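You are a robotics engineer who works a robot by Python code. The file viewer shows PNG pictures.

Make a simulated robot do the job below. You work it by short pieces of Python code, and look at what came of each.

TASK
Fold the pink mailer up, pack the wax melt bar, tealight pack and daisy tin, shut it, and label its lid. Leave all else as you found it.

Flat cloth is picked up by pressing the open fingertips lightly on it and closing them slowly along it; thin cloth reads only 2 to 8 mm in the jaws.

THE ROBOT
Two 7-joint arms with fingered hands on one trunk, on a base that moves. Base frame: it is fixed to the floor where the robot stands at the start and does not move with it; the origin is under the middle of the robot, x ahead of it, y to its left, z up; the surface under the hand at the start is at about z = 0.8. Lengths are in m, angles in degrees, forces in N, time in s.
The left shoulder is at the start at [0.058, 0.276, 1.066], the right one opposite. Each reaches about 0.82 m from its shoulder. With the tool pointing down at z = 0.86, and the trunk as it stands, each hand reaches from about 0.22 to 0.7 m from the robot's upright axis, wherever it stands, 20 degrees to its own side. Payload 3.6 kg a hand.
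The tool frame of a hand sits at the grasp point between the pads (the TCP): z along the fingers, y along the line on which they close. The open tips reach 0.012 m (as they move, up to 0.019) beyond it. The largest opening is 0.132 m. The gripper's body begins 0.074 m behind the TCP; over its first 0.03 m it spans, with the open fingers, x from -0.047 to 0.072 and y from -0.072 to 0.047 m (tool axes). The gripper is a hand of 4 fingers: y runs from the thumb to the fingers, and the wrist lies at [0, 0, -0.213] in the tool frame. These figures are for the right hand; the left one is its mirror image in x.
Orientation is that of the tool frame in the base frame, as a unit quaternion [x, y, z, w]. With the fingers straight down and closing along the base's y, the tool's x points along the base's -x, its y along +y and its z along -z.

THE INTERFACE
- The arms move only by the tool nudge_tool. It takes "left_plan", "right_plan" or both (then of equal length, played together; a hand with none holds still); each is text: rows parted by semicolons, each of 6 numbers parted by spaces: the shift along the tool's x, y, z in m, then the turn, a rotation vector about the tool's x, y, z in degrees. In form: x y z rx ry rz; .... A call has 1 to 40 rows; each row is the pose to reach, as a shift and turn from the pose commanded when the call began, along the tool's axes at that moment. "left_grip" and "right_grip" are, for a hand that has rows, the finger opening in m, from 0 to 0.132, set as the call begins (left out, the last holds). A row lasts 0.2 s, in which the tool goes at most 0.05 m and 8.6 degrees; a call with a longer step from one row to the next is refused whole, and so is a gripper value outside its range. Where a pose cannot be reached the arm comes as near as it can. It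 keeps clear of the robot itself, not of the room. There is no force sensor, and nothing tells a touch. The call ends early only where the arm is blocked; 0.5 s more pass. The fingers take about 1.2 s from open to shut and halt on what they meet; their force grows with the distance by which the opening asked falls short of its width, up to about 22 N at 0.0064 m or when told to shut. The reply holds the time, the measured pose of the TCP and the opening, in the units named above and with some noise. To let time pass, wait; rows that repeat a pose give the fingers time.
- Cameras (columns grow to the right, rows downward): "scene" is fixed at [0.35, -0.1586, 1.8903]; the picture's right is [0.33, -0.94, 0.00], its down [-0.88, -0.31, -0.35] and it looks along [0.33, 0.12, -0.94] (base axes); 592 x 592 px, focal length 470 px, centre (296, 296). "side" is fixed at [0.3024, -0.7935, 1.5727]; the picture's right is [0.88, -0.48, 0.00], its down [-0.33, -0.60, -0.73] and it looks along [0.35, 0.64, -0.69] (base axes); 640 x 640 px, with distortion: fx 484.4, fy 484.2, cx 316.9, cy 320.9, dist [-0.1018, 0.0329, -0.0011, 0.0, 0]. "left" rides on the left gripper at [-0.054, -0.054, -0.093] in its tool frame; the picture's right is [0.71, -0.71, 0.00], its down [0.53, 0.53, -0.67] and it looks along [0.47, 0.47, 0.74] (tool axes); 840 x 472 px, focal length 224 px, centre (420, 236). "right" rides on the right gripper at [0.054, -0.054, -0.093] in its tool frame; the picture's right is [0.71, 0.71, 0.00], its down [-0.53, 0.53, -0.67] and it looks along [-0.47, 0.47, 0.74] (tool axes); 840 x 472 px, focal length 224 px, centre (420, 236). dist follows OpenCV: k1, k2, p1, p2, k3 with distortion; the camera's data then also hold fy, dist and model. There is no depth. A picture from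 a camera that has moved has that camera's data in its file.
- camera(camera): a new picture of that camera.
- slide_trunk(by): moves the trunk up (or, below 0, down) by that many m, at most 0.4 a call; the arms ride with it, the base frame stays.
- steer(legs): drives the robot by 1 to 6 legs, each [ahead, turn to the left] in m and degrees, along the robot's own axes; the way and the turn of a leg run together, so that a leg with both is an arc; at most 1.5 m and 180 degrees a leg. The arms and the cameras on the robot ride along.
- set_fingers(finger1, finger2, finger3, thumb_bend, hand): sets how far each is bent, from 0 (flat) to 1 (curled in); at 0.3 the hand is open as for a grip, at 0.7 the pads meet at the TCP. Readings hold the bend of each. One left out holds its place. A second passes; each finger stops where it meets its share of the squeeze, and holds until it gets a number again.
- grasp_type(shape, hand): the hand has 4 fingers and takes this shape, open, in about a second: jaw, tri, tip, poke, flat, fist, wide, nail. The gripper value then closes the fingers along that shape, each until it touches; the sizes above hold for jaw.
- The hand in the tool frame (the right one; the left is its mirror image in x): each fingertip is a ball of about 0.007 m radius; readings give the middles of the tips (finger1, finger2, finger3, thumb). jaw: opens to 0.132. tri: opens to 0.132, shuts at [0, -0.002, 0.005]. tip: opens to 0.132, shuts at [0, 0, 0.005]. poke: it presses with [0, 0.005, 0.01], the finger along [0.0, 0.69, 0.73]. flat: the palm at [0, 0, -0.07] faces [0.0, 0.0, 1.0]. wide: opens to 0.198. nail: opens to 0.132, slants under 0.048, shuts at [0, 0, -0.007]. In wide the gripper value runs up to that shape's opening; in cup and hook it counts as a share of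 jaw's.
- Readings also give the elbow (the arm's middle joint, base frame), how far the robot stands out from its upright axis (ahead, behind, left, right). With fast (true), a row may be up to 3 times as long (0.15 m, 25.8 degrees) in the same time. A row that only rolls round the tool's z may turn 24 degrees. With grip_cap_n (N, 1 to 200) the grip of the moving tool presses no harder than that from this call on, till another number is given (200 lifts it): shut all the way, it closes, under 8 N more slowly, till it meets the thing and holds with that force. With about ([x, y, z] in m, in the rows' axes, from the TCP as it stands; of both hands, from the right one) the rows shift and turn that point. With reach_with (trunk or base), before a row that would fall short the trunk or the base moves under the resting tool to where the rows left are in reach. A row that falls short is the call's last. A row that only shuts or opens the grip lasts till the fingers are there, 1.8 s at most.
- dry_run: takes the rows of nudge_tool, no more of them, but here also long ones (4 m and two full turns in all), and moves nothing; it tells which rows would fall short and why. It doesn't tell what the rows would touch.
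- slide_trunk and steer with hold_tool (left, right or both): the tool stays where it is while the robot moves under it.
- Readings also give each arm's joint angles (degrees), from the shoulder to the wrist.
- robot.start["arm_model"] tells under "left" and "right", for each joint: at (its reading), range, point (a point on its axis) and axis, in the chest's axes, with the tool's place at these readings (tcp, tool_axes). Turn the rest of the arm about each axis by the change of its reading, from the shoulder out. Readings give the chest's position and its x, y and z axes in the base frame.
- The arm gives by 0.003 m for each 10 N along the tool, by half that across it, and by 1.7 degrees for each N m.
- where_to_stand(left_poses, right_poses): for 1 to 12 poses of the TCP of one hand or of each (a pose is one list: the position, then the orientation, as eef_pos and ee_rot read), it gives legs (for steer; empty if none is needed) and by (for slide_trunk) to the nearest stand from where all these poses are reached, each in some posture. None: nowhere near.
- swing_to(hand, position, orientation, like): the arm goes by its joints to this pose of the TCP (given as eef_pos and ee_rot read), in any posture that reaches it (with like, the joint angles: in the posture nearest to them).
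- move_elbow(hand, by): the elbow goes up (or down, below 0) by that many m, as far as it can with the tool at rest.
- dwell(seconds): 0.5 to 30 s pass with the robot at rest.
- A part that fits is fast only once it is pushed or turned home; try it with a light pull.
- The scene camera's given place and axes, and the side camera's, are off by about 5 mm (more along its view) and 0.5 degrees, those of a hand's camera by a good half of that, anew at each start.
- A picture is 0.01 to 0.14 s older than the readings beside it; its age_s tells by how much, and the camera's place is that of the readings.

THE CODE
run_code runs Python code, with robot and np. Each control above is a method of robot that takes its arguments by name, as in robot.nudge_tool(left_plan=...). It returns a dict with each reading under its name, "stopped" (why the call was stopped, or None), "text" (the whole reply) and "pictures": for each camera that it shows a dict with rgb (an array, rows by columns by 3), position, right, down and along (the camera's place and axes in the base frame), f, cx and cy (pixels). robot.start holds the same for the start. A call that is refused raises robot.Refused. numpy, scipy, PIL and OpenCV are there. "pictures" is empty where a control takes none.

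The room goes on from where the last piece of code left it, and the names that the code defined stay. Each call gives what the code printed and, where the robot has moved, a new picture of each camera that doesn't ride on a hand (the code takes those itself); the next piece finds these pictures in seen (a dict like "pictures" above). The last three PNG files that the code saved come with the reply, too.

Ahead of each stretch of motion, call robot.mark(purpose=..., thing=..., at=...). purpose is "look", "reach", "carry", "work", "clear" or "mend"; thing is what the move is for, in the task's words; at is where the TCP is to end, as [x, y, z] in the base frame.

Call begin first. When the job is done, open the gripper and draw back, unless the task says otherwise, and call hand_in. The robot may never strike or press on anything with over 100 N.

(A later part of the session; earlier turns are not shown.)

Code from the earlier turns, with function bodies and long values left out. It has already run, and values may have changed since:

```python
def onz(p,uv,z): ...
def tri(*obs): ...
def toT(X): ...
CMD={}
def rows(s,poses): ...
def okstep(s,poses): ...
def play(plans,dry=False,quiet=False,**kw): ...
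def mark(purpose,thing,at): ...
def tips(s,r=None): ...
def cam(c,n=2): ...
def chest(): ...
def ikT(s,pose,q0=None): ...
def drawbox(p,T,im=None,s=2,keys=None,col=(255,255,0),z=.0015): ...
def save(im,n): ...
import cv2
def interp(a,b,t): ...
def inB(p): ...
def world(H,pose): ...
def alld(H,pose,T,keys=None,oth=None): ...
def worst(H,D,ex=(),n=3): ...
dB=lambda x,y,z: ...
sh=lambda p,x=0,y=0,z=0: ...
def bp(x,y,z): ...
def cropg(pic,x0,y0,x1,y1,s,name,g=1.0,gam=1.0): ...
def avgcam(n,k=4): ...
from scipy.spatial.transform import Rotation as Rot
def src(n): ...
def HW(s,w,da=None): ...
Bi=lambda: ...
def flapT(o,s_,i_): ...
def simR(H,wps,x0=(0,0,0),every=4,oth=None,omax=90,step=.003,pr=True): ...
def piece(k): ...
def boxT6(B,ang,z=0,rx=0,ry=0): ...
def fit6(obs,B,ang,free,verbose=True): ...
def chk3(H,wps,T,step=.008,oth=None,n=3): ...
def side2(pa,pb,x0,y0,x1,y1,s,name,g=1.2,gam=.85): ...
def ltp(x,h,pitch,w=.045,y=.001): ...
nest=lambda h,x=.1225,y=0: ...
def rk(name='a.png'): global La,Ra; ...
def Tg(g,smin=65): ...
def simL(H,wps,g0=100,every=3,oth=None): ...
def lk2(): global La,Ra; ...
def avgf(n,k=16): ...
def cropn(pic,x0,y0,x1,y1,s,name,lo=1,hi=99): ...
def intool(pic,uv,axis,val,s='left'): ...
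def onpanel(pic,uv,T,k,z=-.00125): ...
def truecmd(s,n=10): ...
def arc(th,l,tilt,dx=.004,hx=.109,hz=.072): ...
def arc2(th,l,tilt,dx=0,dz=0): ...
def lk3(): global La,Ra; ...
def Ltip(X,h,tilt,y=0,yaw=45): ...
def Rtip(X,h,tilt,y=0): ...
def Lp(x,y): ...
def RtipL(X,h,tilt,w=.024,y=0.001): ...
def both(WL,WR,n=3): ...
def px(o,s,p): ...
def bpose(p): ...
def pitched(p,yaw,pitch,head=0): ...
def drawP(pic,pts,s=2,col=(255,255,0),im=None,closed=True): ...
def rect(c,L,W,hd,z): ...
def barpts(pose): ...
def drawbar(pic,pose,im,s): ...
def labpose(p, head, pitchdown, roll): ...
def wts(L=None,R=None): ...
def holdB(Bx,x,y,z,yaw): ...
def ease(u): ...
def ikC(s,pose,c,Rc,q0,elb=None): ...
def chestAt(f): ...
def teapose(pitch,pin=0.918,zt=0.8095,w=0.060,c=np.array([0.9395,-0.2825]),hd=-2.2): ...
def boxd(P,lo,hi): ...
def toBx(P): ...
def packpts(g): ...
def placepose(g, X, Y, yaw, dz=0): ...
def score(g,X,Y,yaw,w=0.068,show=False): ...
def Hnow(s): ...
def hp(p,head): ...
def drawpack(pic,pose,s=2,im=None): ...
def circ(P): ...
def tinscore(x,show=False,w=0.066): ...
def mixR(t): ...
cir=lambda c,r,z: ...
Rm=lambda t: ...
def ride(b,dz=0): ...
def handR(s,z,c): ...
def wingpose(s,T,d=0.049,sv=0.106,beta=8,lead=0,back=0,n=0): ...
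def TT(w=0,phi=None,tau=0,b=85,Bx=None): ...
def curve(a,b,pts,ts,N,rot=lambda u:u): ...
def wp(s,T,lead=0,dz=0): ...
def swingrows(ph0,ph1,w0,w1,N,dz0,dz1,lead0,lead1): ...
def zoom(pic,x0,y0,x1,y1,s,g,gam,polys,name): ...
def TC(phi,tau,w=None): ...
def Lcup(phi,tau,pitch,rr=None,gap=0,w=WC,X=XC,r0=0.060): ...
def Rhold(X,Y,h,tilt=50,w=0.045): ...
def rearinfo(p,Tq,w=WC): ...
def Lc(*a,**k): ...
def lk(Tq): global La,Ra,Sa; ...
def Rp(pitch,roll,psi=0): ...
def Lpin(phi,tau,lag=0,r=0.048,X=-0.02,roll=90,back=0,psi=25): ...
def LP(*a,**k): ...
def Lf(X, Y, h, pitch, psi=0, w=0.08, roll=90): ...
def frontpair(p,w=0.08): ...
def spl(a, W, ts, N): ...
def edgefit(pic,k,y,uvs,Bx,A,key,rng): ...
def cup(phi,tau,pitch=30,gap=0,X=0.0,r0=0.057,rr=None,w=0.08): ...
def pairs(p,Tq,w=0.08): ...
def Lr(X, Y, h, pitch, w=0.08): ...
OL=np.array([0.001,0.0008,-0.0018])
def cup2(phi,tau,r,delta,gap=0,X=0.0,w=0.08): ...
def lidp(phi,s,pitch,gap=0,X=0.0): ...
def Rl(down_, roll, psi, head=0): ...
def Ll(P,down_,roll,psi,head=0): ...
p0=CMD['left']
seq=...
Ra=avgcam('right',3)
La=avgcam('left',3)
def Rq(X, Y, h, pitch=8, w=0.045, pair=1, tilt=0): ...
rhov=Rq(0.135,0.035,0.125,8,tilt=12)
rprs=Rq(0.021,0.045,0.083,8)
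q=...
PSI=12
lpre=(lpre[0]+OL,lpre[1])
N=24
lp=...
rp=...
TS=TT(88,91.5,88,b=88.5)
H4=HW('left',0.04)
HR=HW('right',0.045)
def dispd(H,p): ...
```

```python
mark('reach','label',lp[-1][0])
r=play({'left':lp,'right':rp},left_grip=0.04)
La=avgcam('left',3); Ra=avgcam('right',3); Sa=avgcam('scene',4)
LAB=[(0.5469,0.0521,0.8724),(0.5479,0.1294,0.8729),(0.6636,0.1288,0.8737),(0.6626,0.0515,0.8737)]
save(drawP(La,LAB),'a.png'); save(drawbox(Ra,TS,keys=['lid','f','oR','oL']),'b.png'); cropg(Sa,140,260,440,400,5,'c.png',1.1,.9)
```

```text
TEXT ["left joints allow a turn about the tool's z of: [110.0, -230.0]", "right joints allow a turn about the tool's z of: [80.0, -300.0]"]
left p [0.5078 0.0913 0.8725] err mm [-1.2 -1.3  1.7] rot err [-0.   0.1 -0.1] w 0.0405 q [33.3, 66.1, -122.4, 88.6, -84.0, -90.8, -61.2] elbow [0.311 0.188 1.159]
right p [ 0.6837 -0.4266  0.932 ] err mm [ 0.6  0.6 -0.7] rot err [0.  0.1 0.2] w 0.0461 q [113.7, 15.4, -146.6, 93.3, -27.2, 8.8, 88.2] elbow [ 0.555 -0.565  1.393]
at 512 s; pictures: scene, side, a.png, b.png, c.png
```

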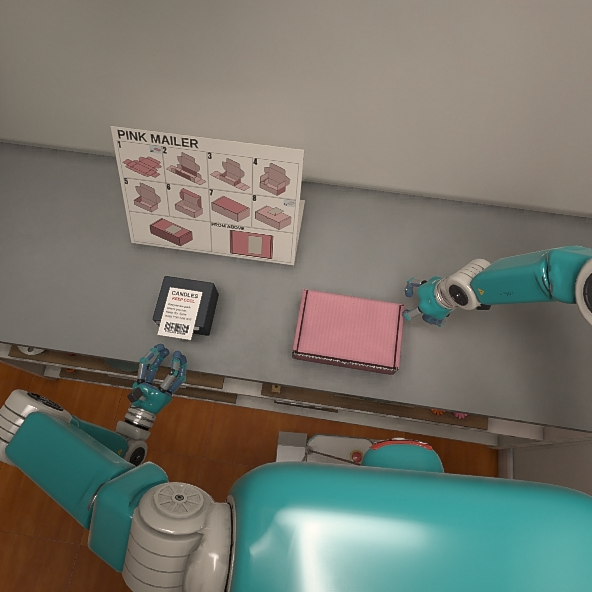

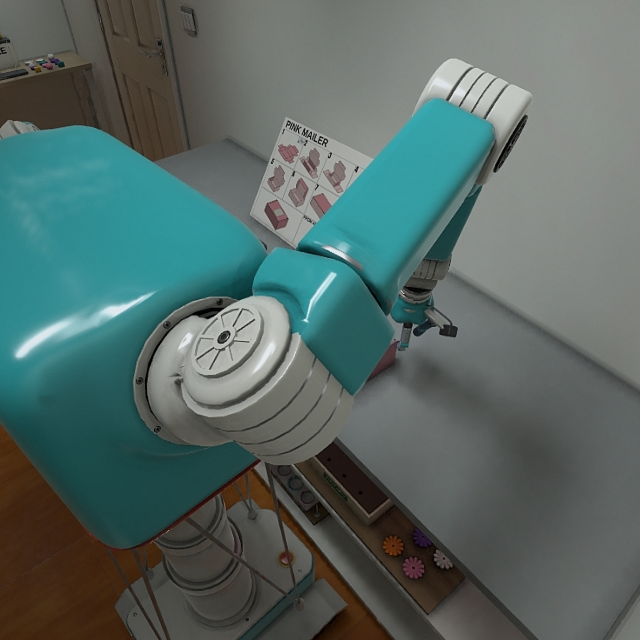

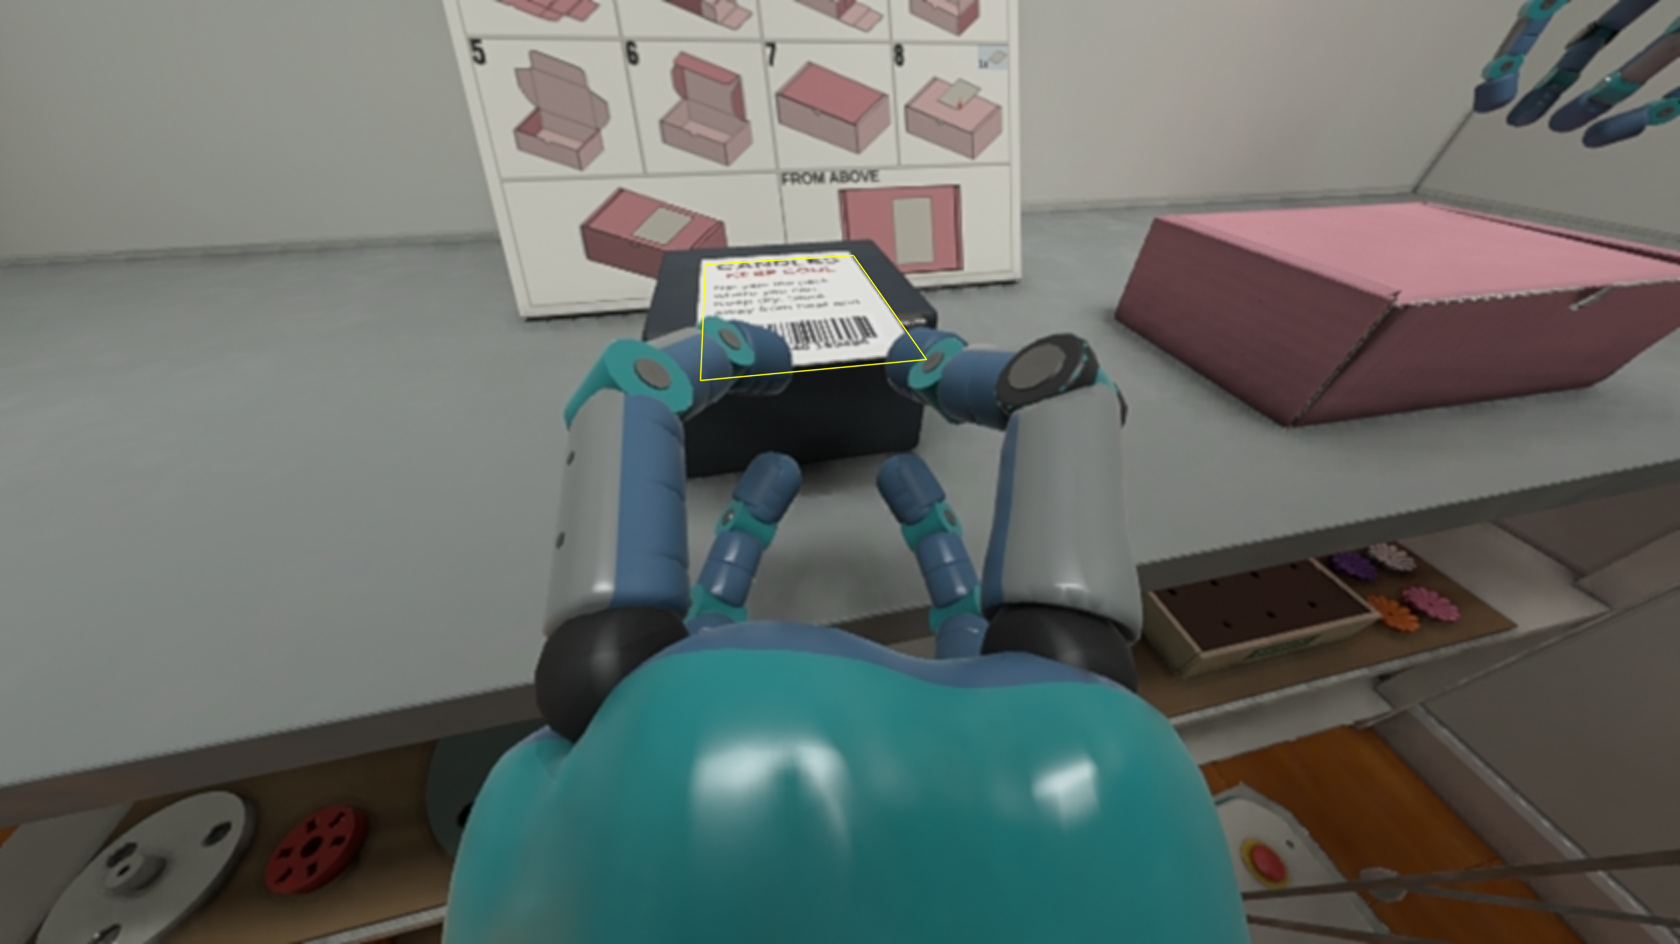

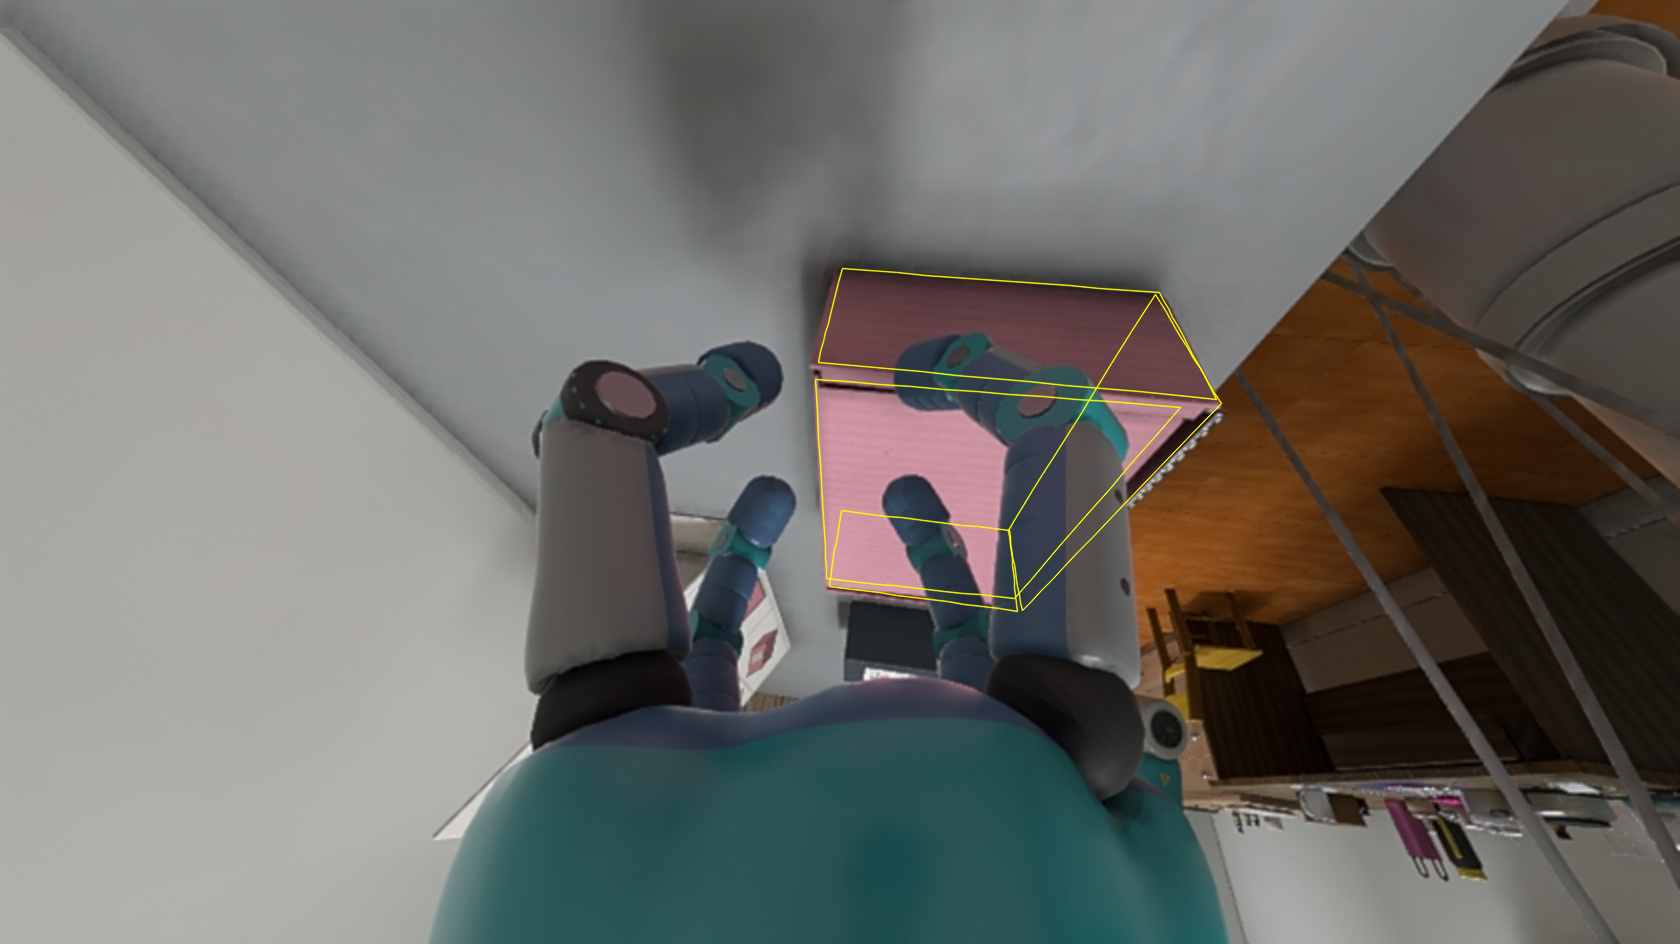

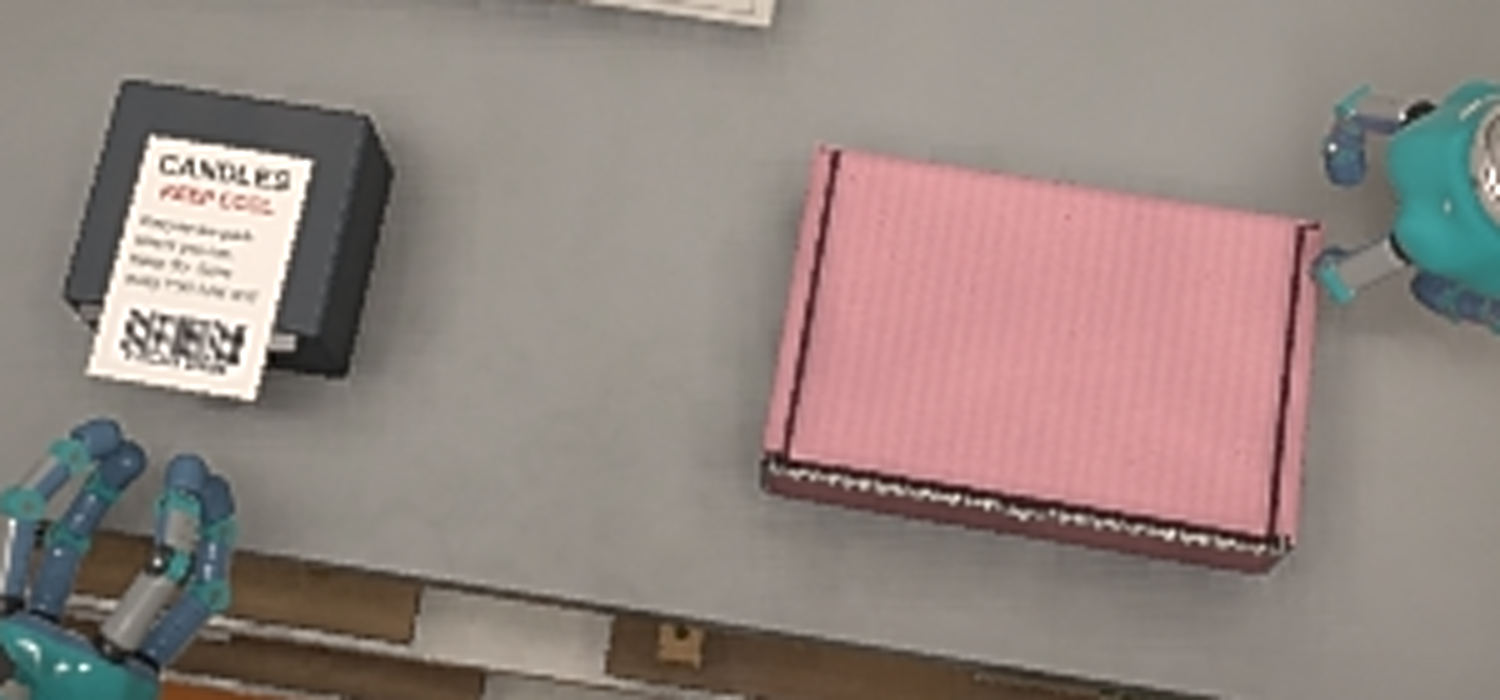

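```python
La=avgcam('left',6); Sa=avgcam('scene',8)
cropg(La,310,105,490,245,9,'a.png',1.15,.6); cropg(Sa,145,268,229,348,16,'b.png',1.0,.8)
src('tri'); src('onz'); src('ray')
```

```text
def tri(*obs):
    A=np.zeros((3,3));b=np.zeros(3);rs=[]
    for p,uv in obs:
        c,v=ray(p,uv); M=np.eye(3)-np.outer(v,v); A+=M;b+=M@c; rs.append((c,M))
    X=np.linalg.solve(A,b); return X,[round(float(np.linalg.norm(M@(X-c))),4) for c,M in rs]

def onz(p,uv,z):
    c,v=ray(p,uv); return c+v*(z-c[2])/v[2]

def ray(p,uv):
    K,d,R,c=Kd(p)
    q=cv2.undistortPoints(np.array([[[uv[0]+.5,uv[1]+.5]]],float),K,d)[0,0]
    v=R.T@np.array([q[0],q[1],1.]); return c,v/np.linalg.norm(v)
at 512 s; pictures: a.png, b.png
```

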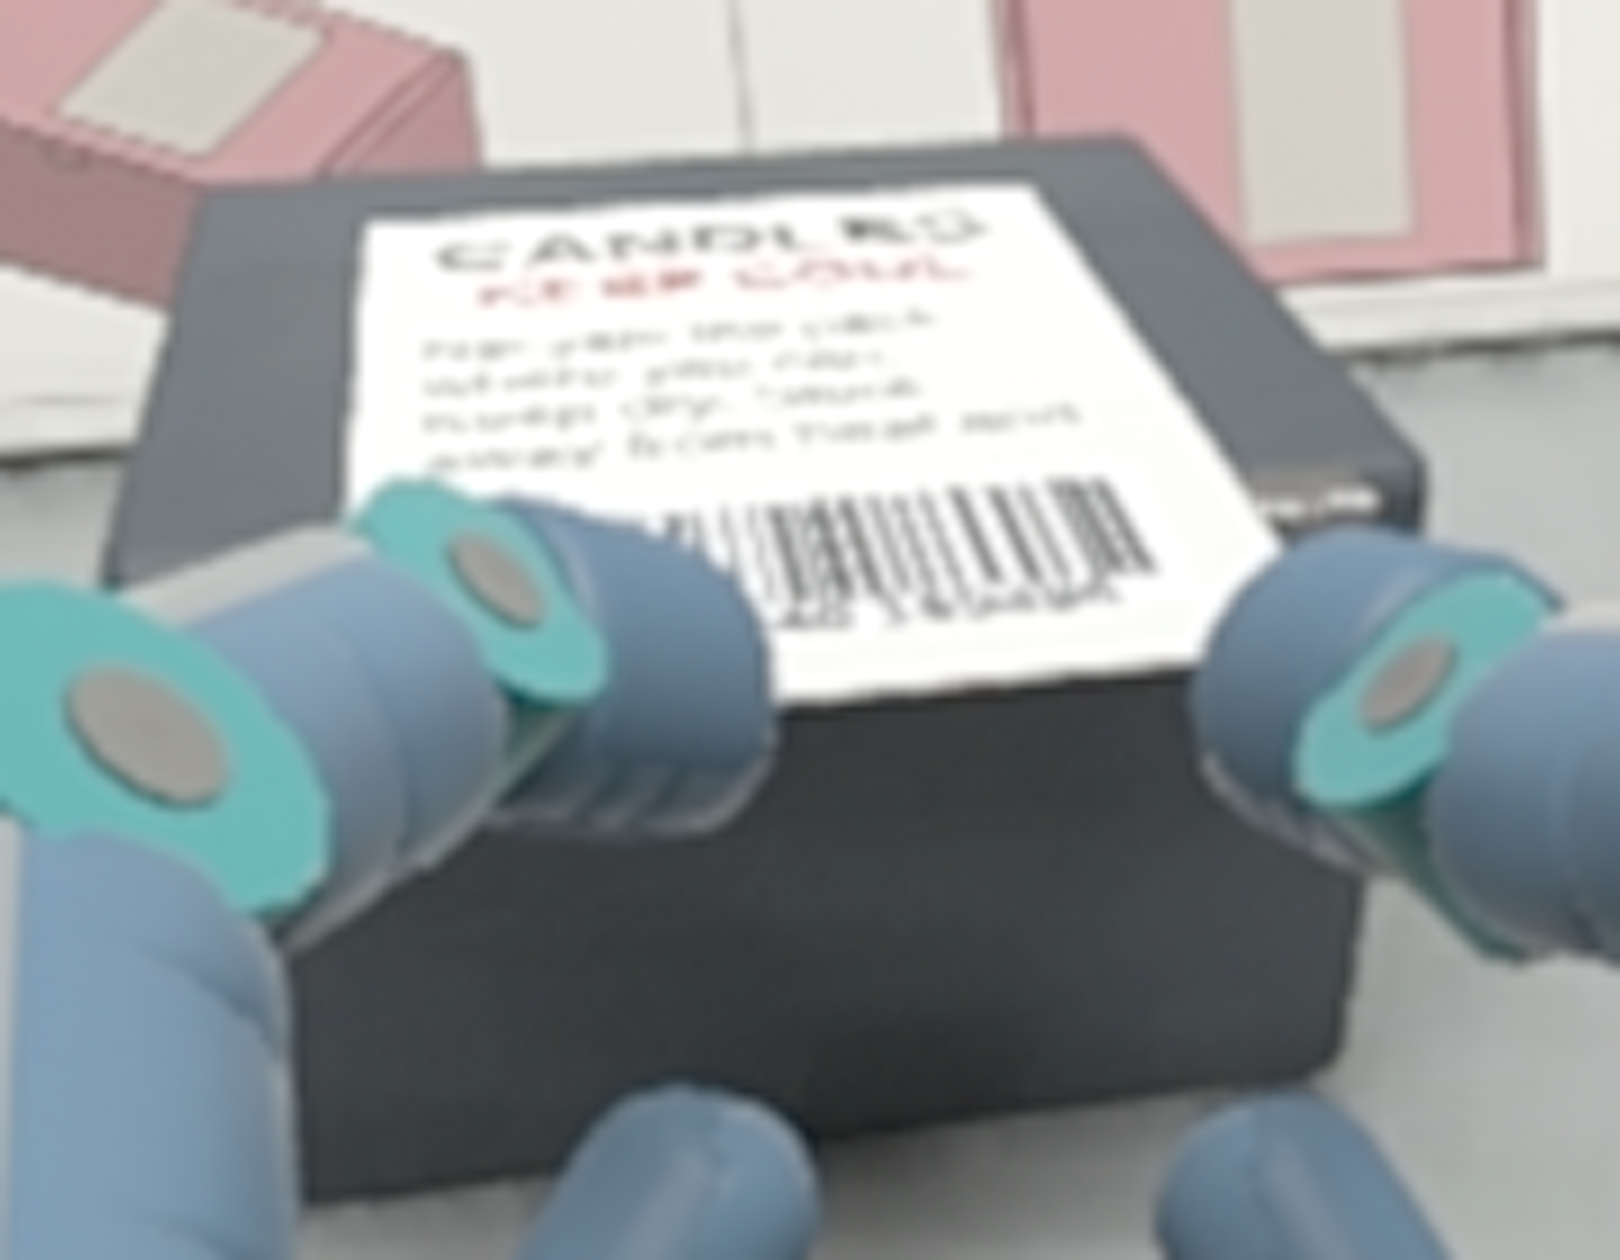

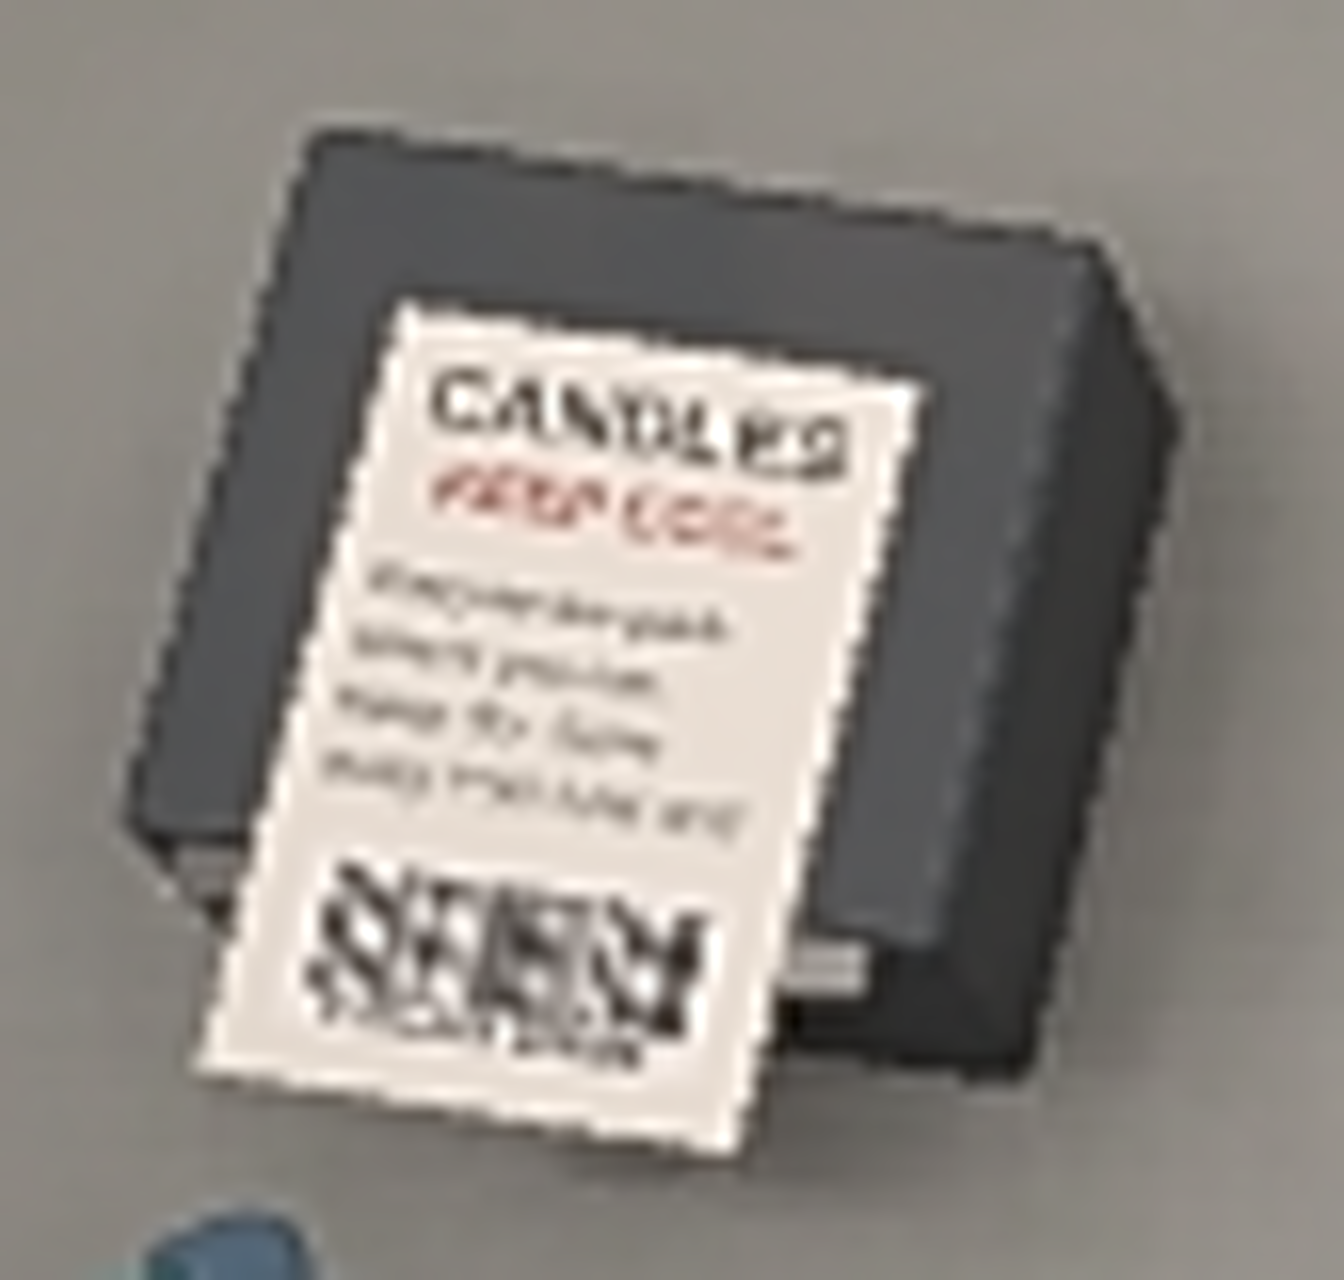

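```python
pl_=lambda p:(310+p[0]/9-.5,105+p[1]/9-.5); ps_=lambda p:(145+p[0]/16-.5,268+p[1]/16-.5)
for n,a,b in [('RL',(364,224),(400,305)),('RR',(1032,184),(927,387)),('lipR',(1385,505),(862,992)),('dispRR',(1128,133),(1095,245)),('dispRL',(200,186),(312,133)),('dispFRbottom',(1338,1075),(1030,1078))]:
    X,e=tri((La,pl_(a)),(Sa,ps_(b))); print(n,toT(X).round(4),e)
for z in(0.872,0.874,0.876):
    print(z,[toT(onz(Sa,ps_(p),z))[:2].round(4) for p in((195,1070),(738,1160),(927,387),(400,305))],[toT(onz(La,pl_(p),z))[:2].round(4) for p in((780,706),(1190,664),(1280,550),(347,500))])
```

```text
RL [0.6635 0.1299 0.8757] [0.0006, 0.0006]
RR [0.6629 0.0525 0.8755] [0.0008, 0.0008]
lipR [0.5738 0.0415 0.8734] [0.0, 0.0]
dispRR [0.6887 0.0338 0.8735] [0.0008, 0.0008]
dispRL [0.6882 0.1498 0.874 ] [0.0008, 0.0008]
dispFRbottom [0.5837 0.0331 0.7991] [0.0003, 0.0003]
0.872 [array([0.5492, 0.1309]), array([0.548 , 0.0534]), array([0.6638, 0.0526]), array([0.6647, 0.1305])] [array([0.5517, 0.0983]), array([0.5517, 0.0658]), array([0.5699, 0.0524]), array([0.5971, 0.1316])]
0.874 [array([0.5487, 0.1302]), array([0.5475, 0.0529]), array([0.6631, 0.0521]), array([0.664 , 0.1298])] [array([0.5481, 0.0987]), array([0.548, 0.067]), array([0.5658, 0.0539]), array([0.5923, 0.1311])]
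0.876 [array([0.5483, 0.1296]), array([0.5471, 0.0524]), array([0.6624, 0.0516]), array([0.6633, 0.1291])] [array([0.5444, 0.099 ]), array([0.5444, 0.0681]), array([0.5616, 0.0555]), array([0.5874, 0.1306])]
at 512 s; pictures: none, as the robot has not moved
```

```python
lpin=Ll((0.559,0.0913,0.8745),0,180,PSI,head=-0.4); lpin=(lpin[0]+OL,lpin[1])
seq=[interp(CMD['left'],lpin,t) for t in (.25,.55,.8,.95,1)]
mark('reach','label',lpin[0])
r=play({'left':seq}); 
La=avgcam('left',3); LAB=[(0.5475,0.0529,0.8745),(0.5485,0.1301,0.8745),(0.6637,0.1298,0.875),(0.663,0.0523,0.875)]
save(drawP(La,LAB,s=3)[200:1100,700:1900],'a.png'); print(tips('left').round(4))
```

```text
TEXT ["left joints allow a turn about the tool's z of: [110.0, -230.0]"]
left p [0.5551 0.0928 0.8739] err mm [-1.  -0.2  1.2] rot err [ 0.2  0.1 -0. ] w 0.0405 q [36.8, 64.9, -120.1, 85.2, -82.3, -85.2, -58.3] elbow [0.331 0.182 1.16 ]
[[0.5636 0.1096 0.8923]
 [0.5642 0.1097 0.8563]
 [0.5555 0.0729 0.8545]
 [0.5557 0.0727 0.8924]]
at 514 s; pictures: scene, side, a.png
```

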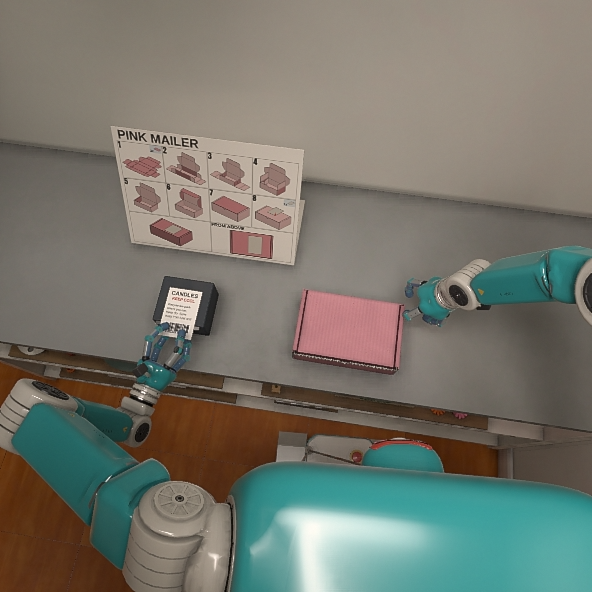

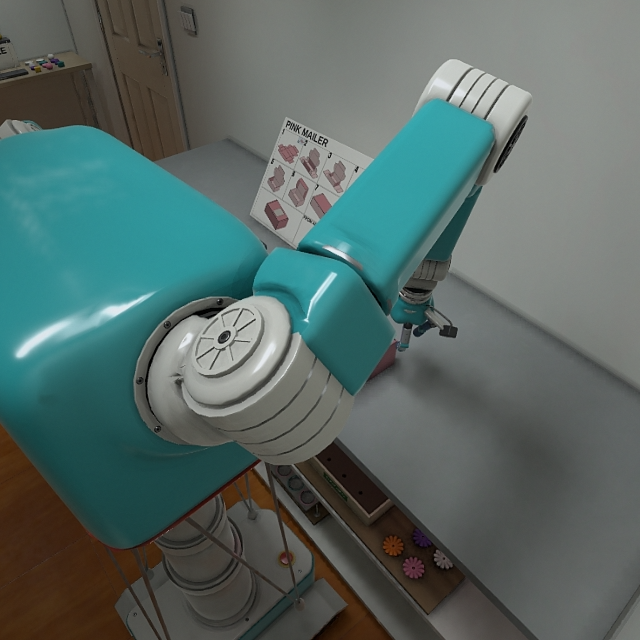

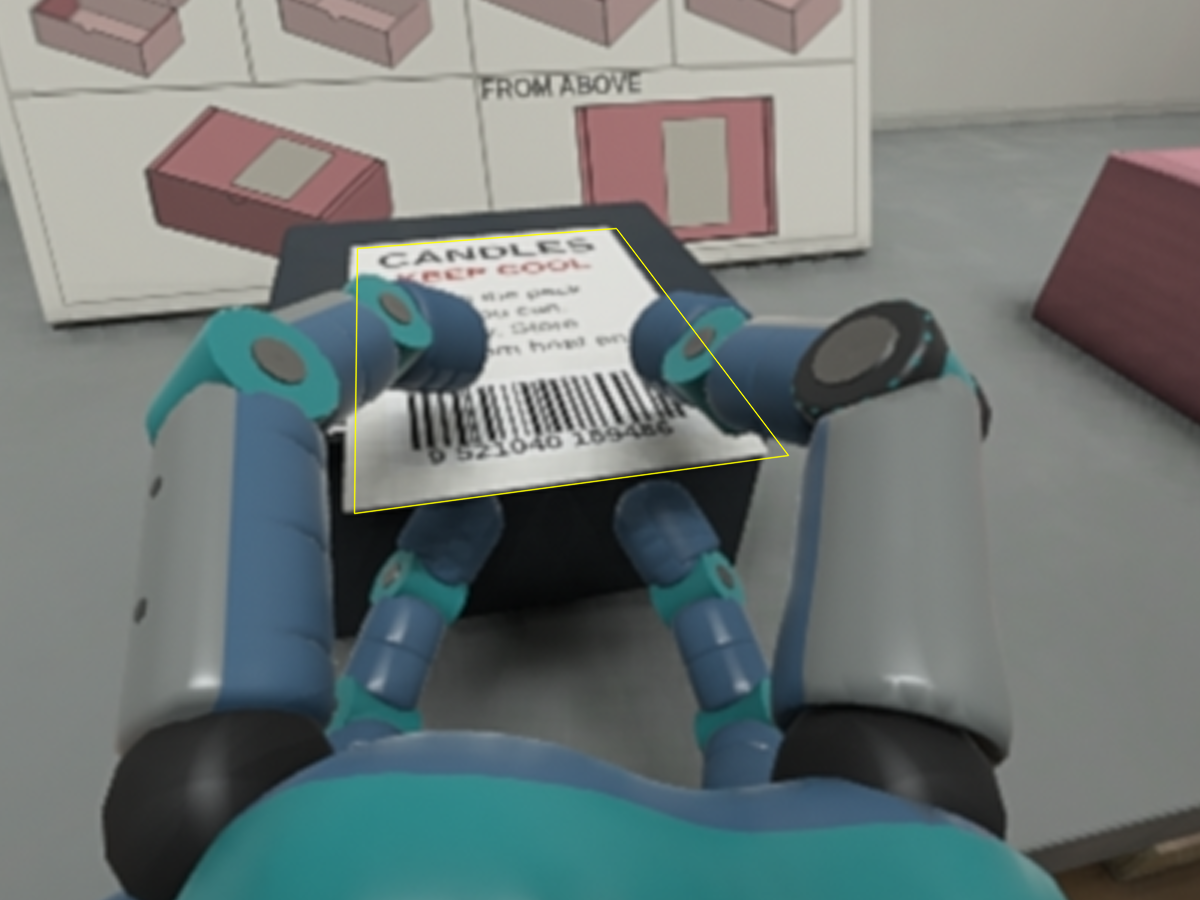

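```python
mark('work','label',lpin[0])
r=play({'left':[CMD['left']]},left_grip=0.0)
print(np.round(r['left_fingertips'],4)); print(tips('left').round(4))
La=cam('left'); save(drawP(La,LAB,s=3)[200:1100,700:1900],'a.png'); Ra=cam('right'); cropg(Ra,400,290,500,350,10,'b.png',1.2,.8)
```

```text
TEXT ["left joints allow a turn about the tool's z of: [110.0, -230.0]"]
left p [0.5555 0.0928 0.8743] err mm [-0.6 -0.1  1.6] rot err [ 0.   0.1 -0.2] w 0.0011 q [36.9, 64.9, -120.0, 85.3, -82.2, -85.2, -58.4] elbow [0.327 0.184 1.165]
[[-0.0063  0.      0.0055]
 [ 0.0005  0.0058  0.0054]
 [ 0.006   0.0006  0.0056]
 [-0.0001 -0.0065  0.0039]]
[[0.5619 0.096  0.8787]
 [0.5616 0.0953 0.8698]
 [0.5601 0.0879 0.8696]
 [0.5583 0.0875 0.879 ]]
at 516 s; pictures: scene, side, a.png, b.png
```

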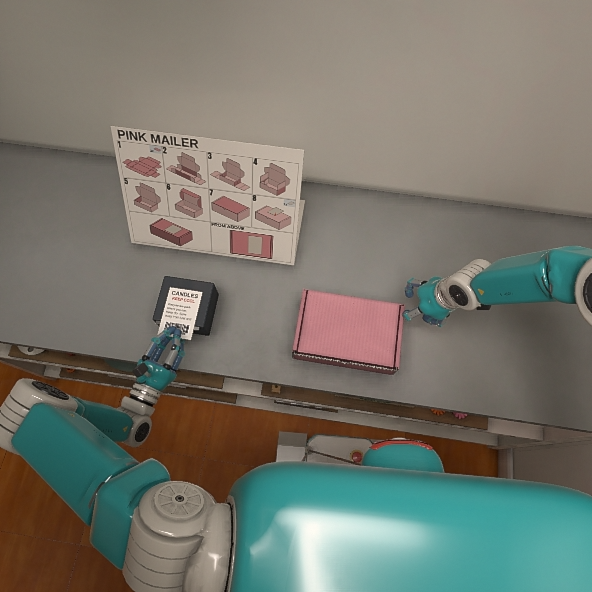

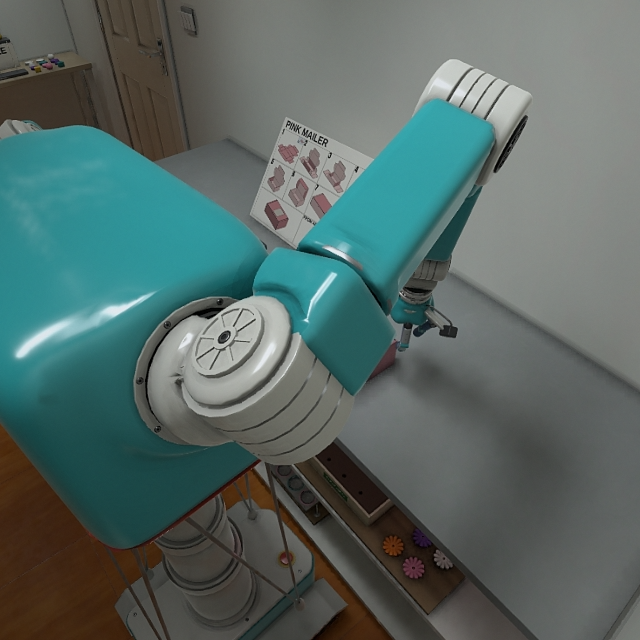

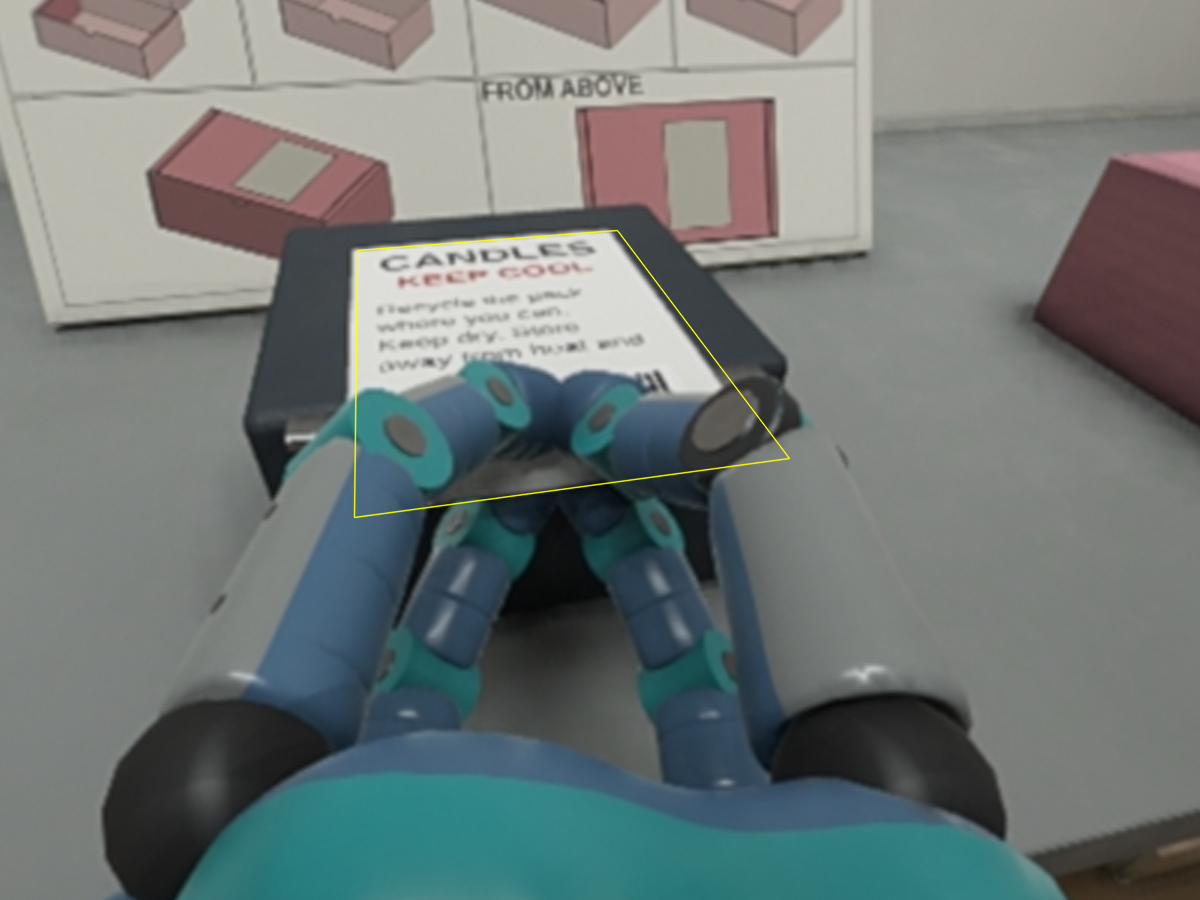

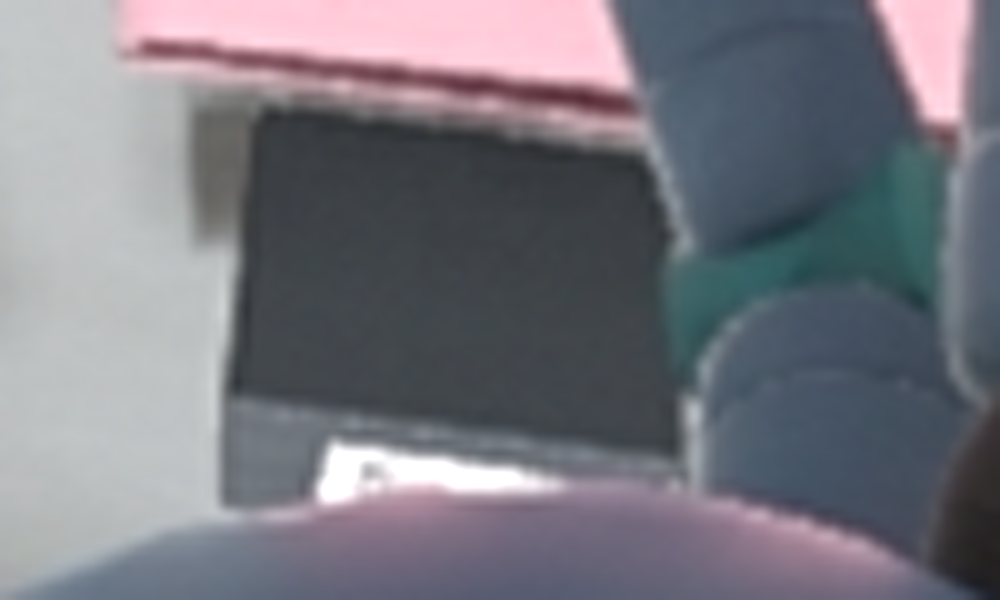

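```python
p0=CMD['left']; mv=lambda p,du=0,dv=0,dz=0:(p[0]+np.array([du,dv,dz]),p[1])
seq=[mv(p0,-0.003,0,0.0005),mv(p0,-0.008,0,0.0015),mv(p0,-0.014,0,0.003),mv(p0,-0.021,0,0.005)]
mark('work','label',seq[-1][0])
r=play({'left':seq}); print(np.round(r['left_fingertips'],4))
La=avgcam('left',2); LAB2=[np.array(x)+[-0.021,0,0.005] for x in LAB]; save(drawP(La,LAB2,s=3)[200:1100,700:1900],'a.png'); Sa=avgcam('scene',3); cropg(Sa,135,268,229,368,12,'b.png',1.0,.8)
```

```text
TEXT ["left joints allow a turn about the tool's z of: [110.0, -230.0]"]
left p [0.5342 0.0915 0.8803] err mm [-0.9 -1.5  2.6] rot err [ 0.   0.1 -0.2] w 0.0009 q [36.3, 66.0, -122.1, 87.9, -82.9, -87.9, -59.8] elbow [0.324 0.183 1.168]
[[-0.0052 -0.0004  0.0062]
 [ 0.0005  0.0058  0.0054]
 [ 0.006   0.0006  0.0056]
 [-0.0001 -0.0065  0.0039]]
at 517 s; pictures: scene, side, a.png, b.png
```

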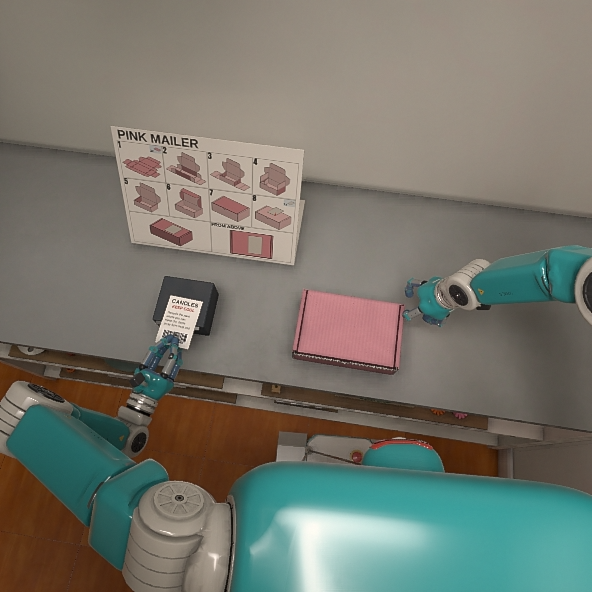

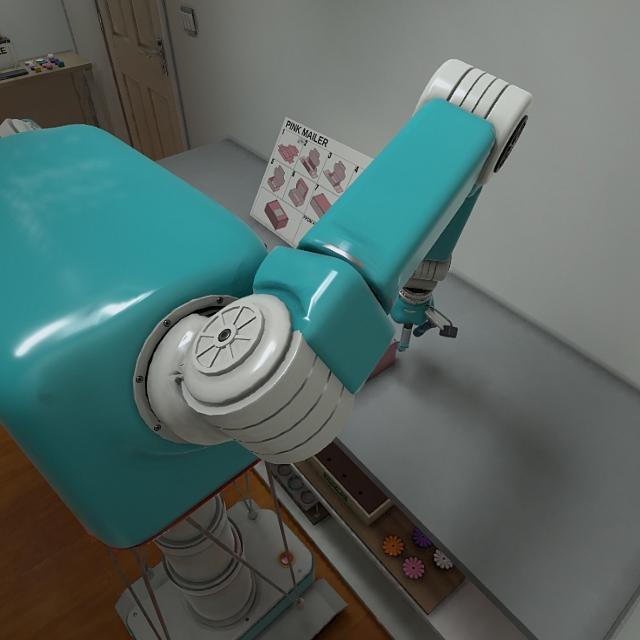

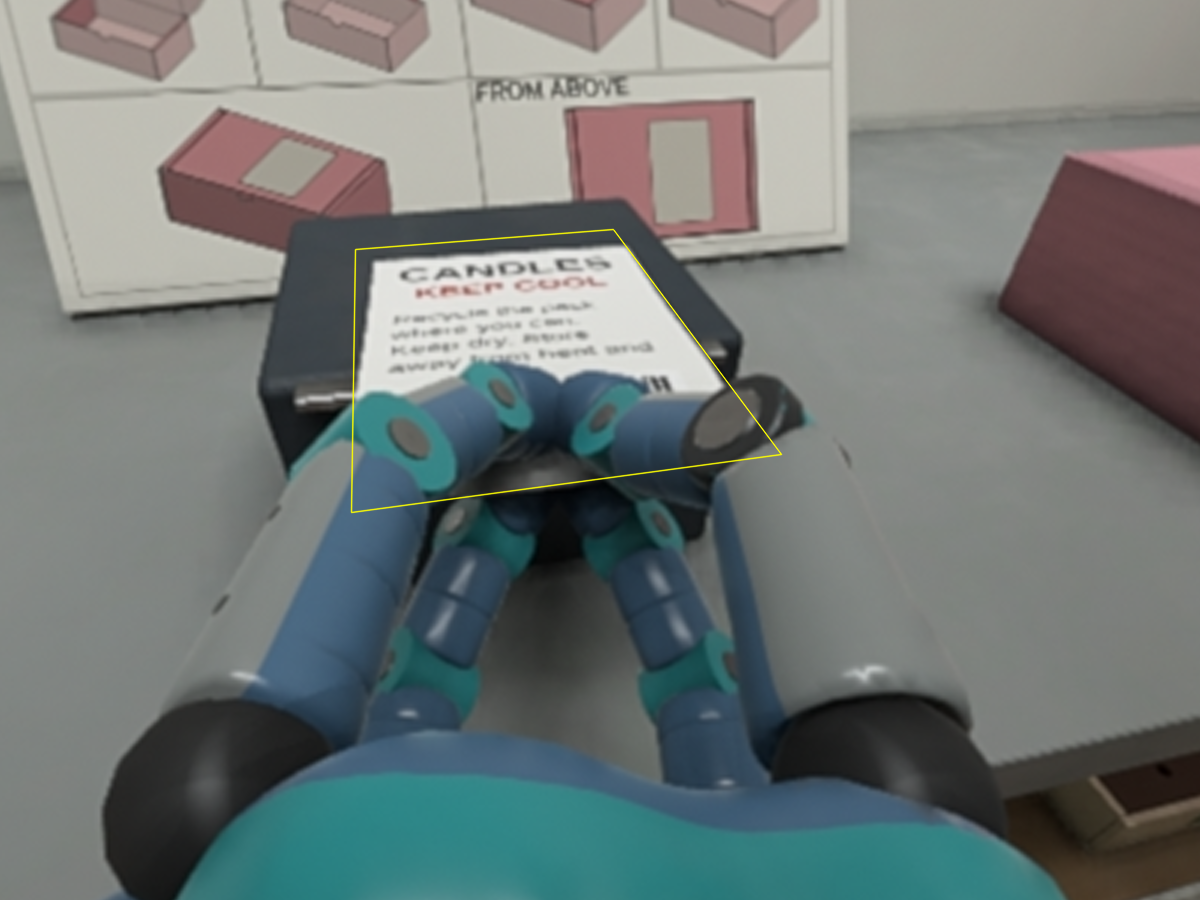

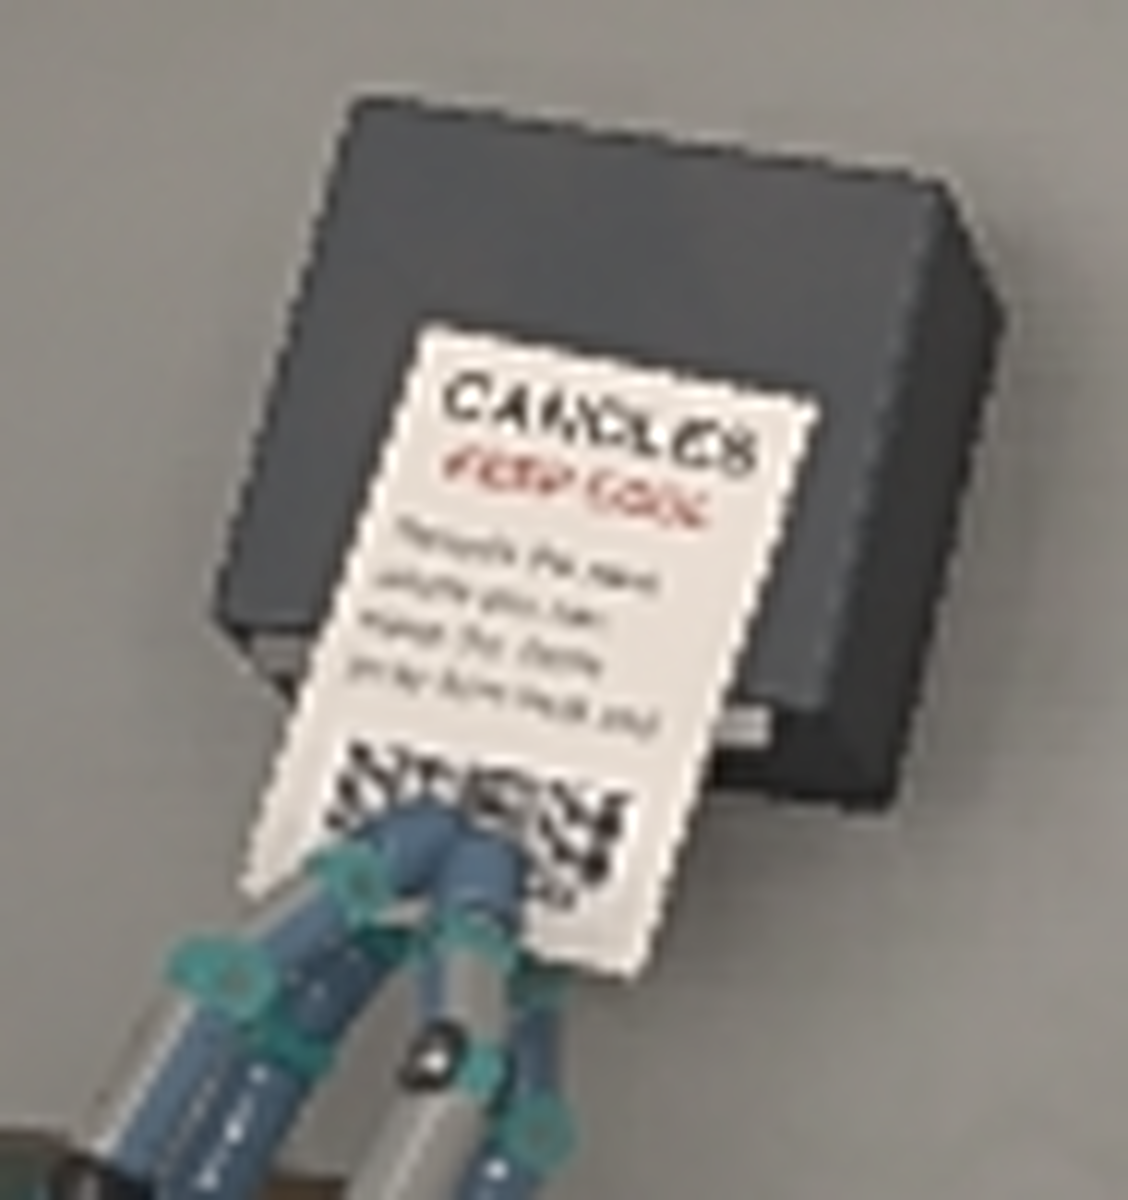

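```python
p0=CMD['left']
seq=[mv(p0,-0.002,0,0.006),mv(p0,-0.005,0,0.016),mv(p0,-0.008,-0.001,0.028),mv(p0,-0.010,-0.003,0.041),mv(p0,-0.011,-0.008,0.053),mv(p0,-0.011,-0.014,0.062)]
mark('carry','label',seq[-1][0])
r=play({'left':seq}); print(np.round(r['left_fingertips'],4))
La=avgcam('left',2); LAB3=[np.array(x)+[-0.011,-0.014,0.062] for x in LAB2]; save(drawP(La,LAB3,s=3)[200:1100,700:1900],'a.png'); Sa=avgcam('scene',3); cropg(Sa,135,268,229,368,12,'b.png',1.0,.8)
Da=avgcam('side',2); Ra=avgcam('right',2)
```

```text
TEXT ["left joints allow a turn about the tool's z of: [100.0, -240.0]"]
left p [0.5233 0.0796 0.9406] err mm [-0.8  0.6  0.9] rot err [ 0.   0.2 -0.2] w 0.0018 q [40.8, 76.7, -122.9, 104.7, -85.7, -85.3, -66.6] elbow [0.306 0.21  1.223]
[[-0.0052 -0.0004  0.0062]
 [ 0.0005  0.0058  0.0054]
 [ 0.0068 -0.0001  0.004 ]
 [-0.0001 -0.0065  0.0039]]
at 519 s; pictures: scene, side, a.png, b.png
```

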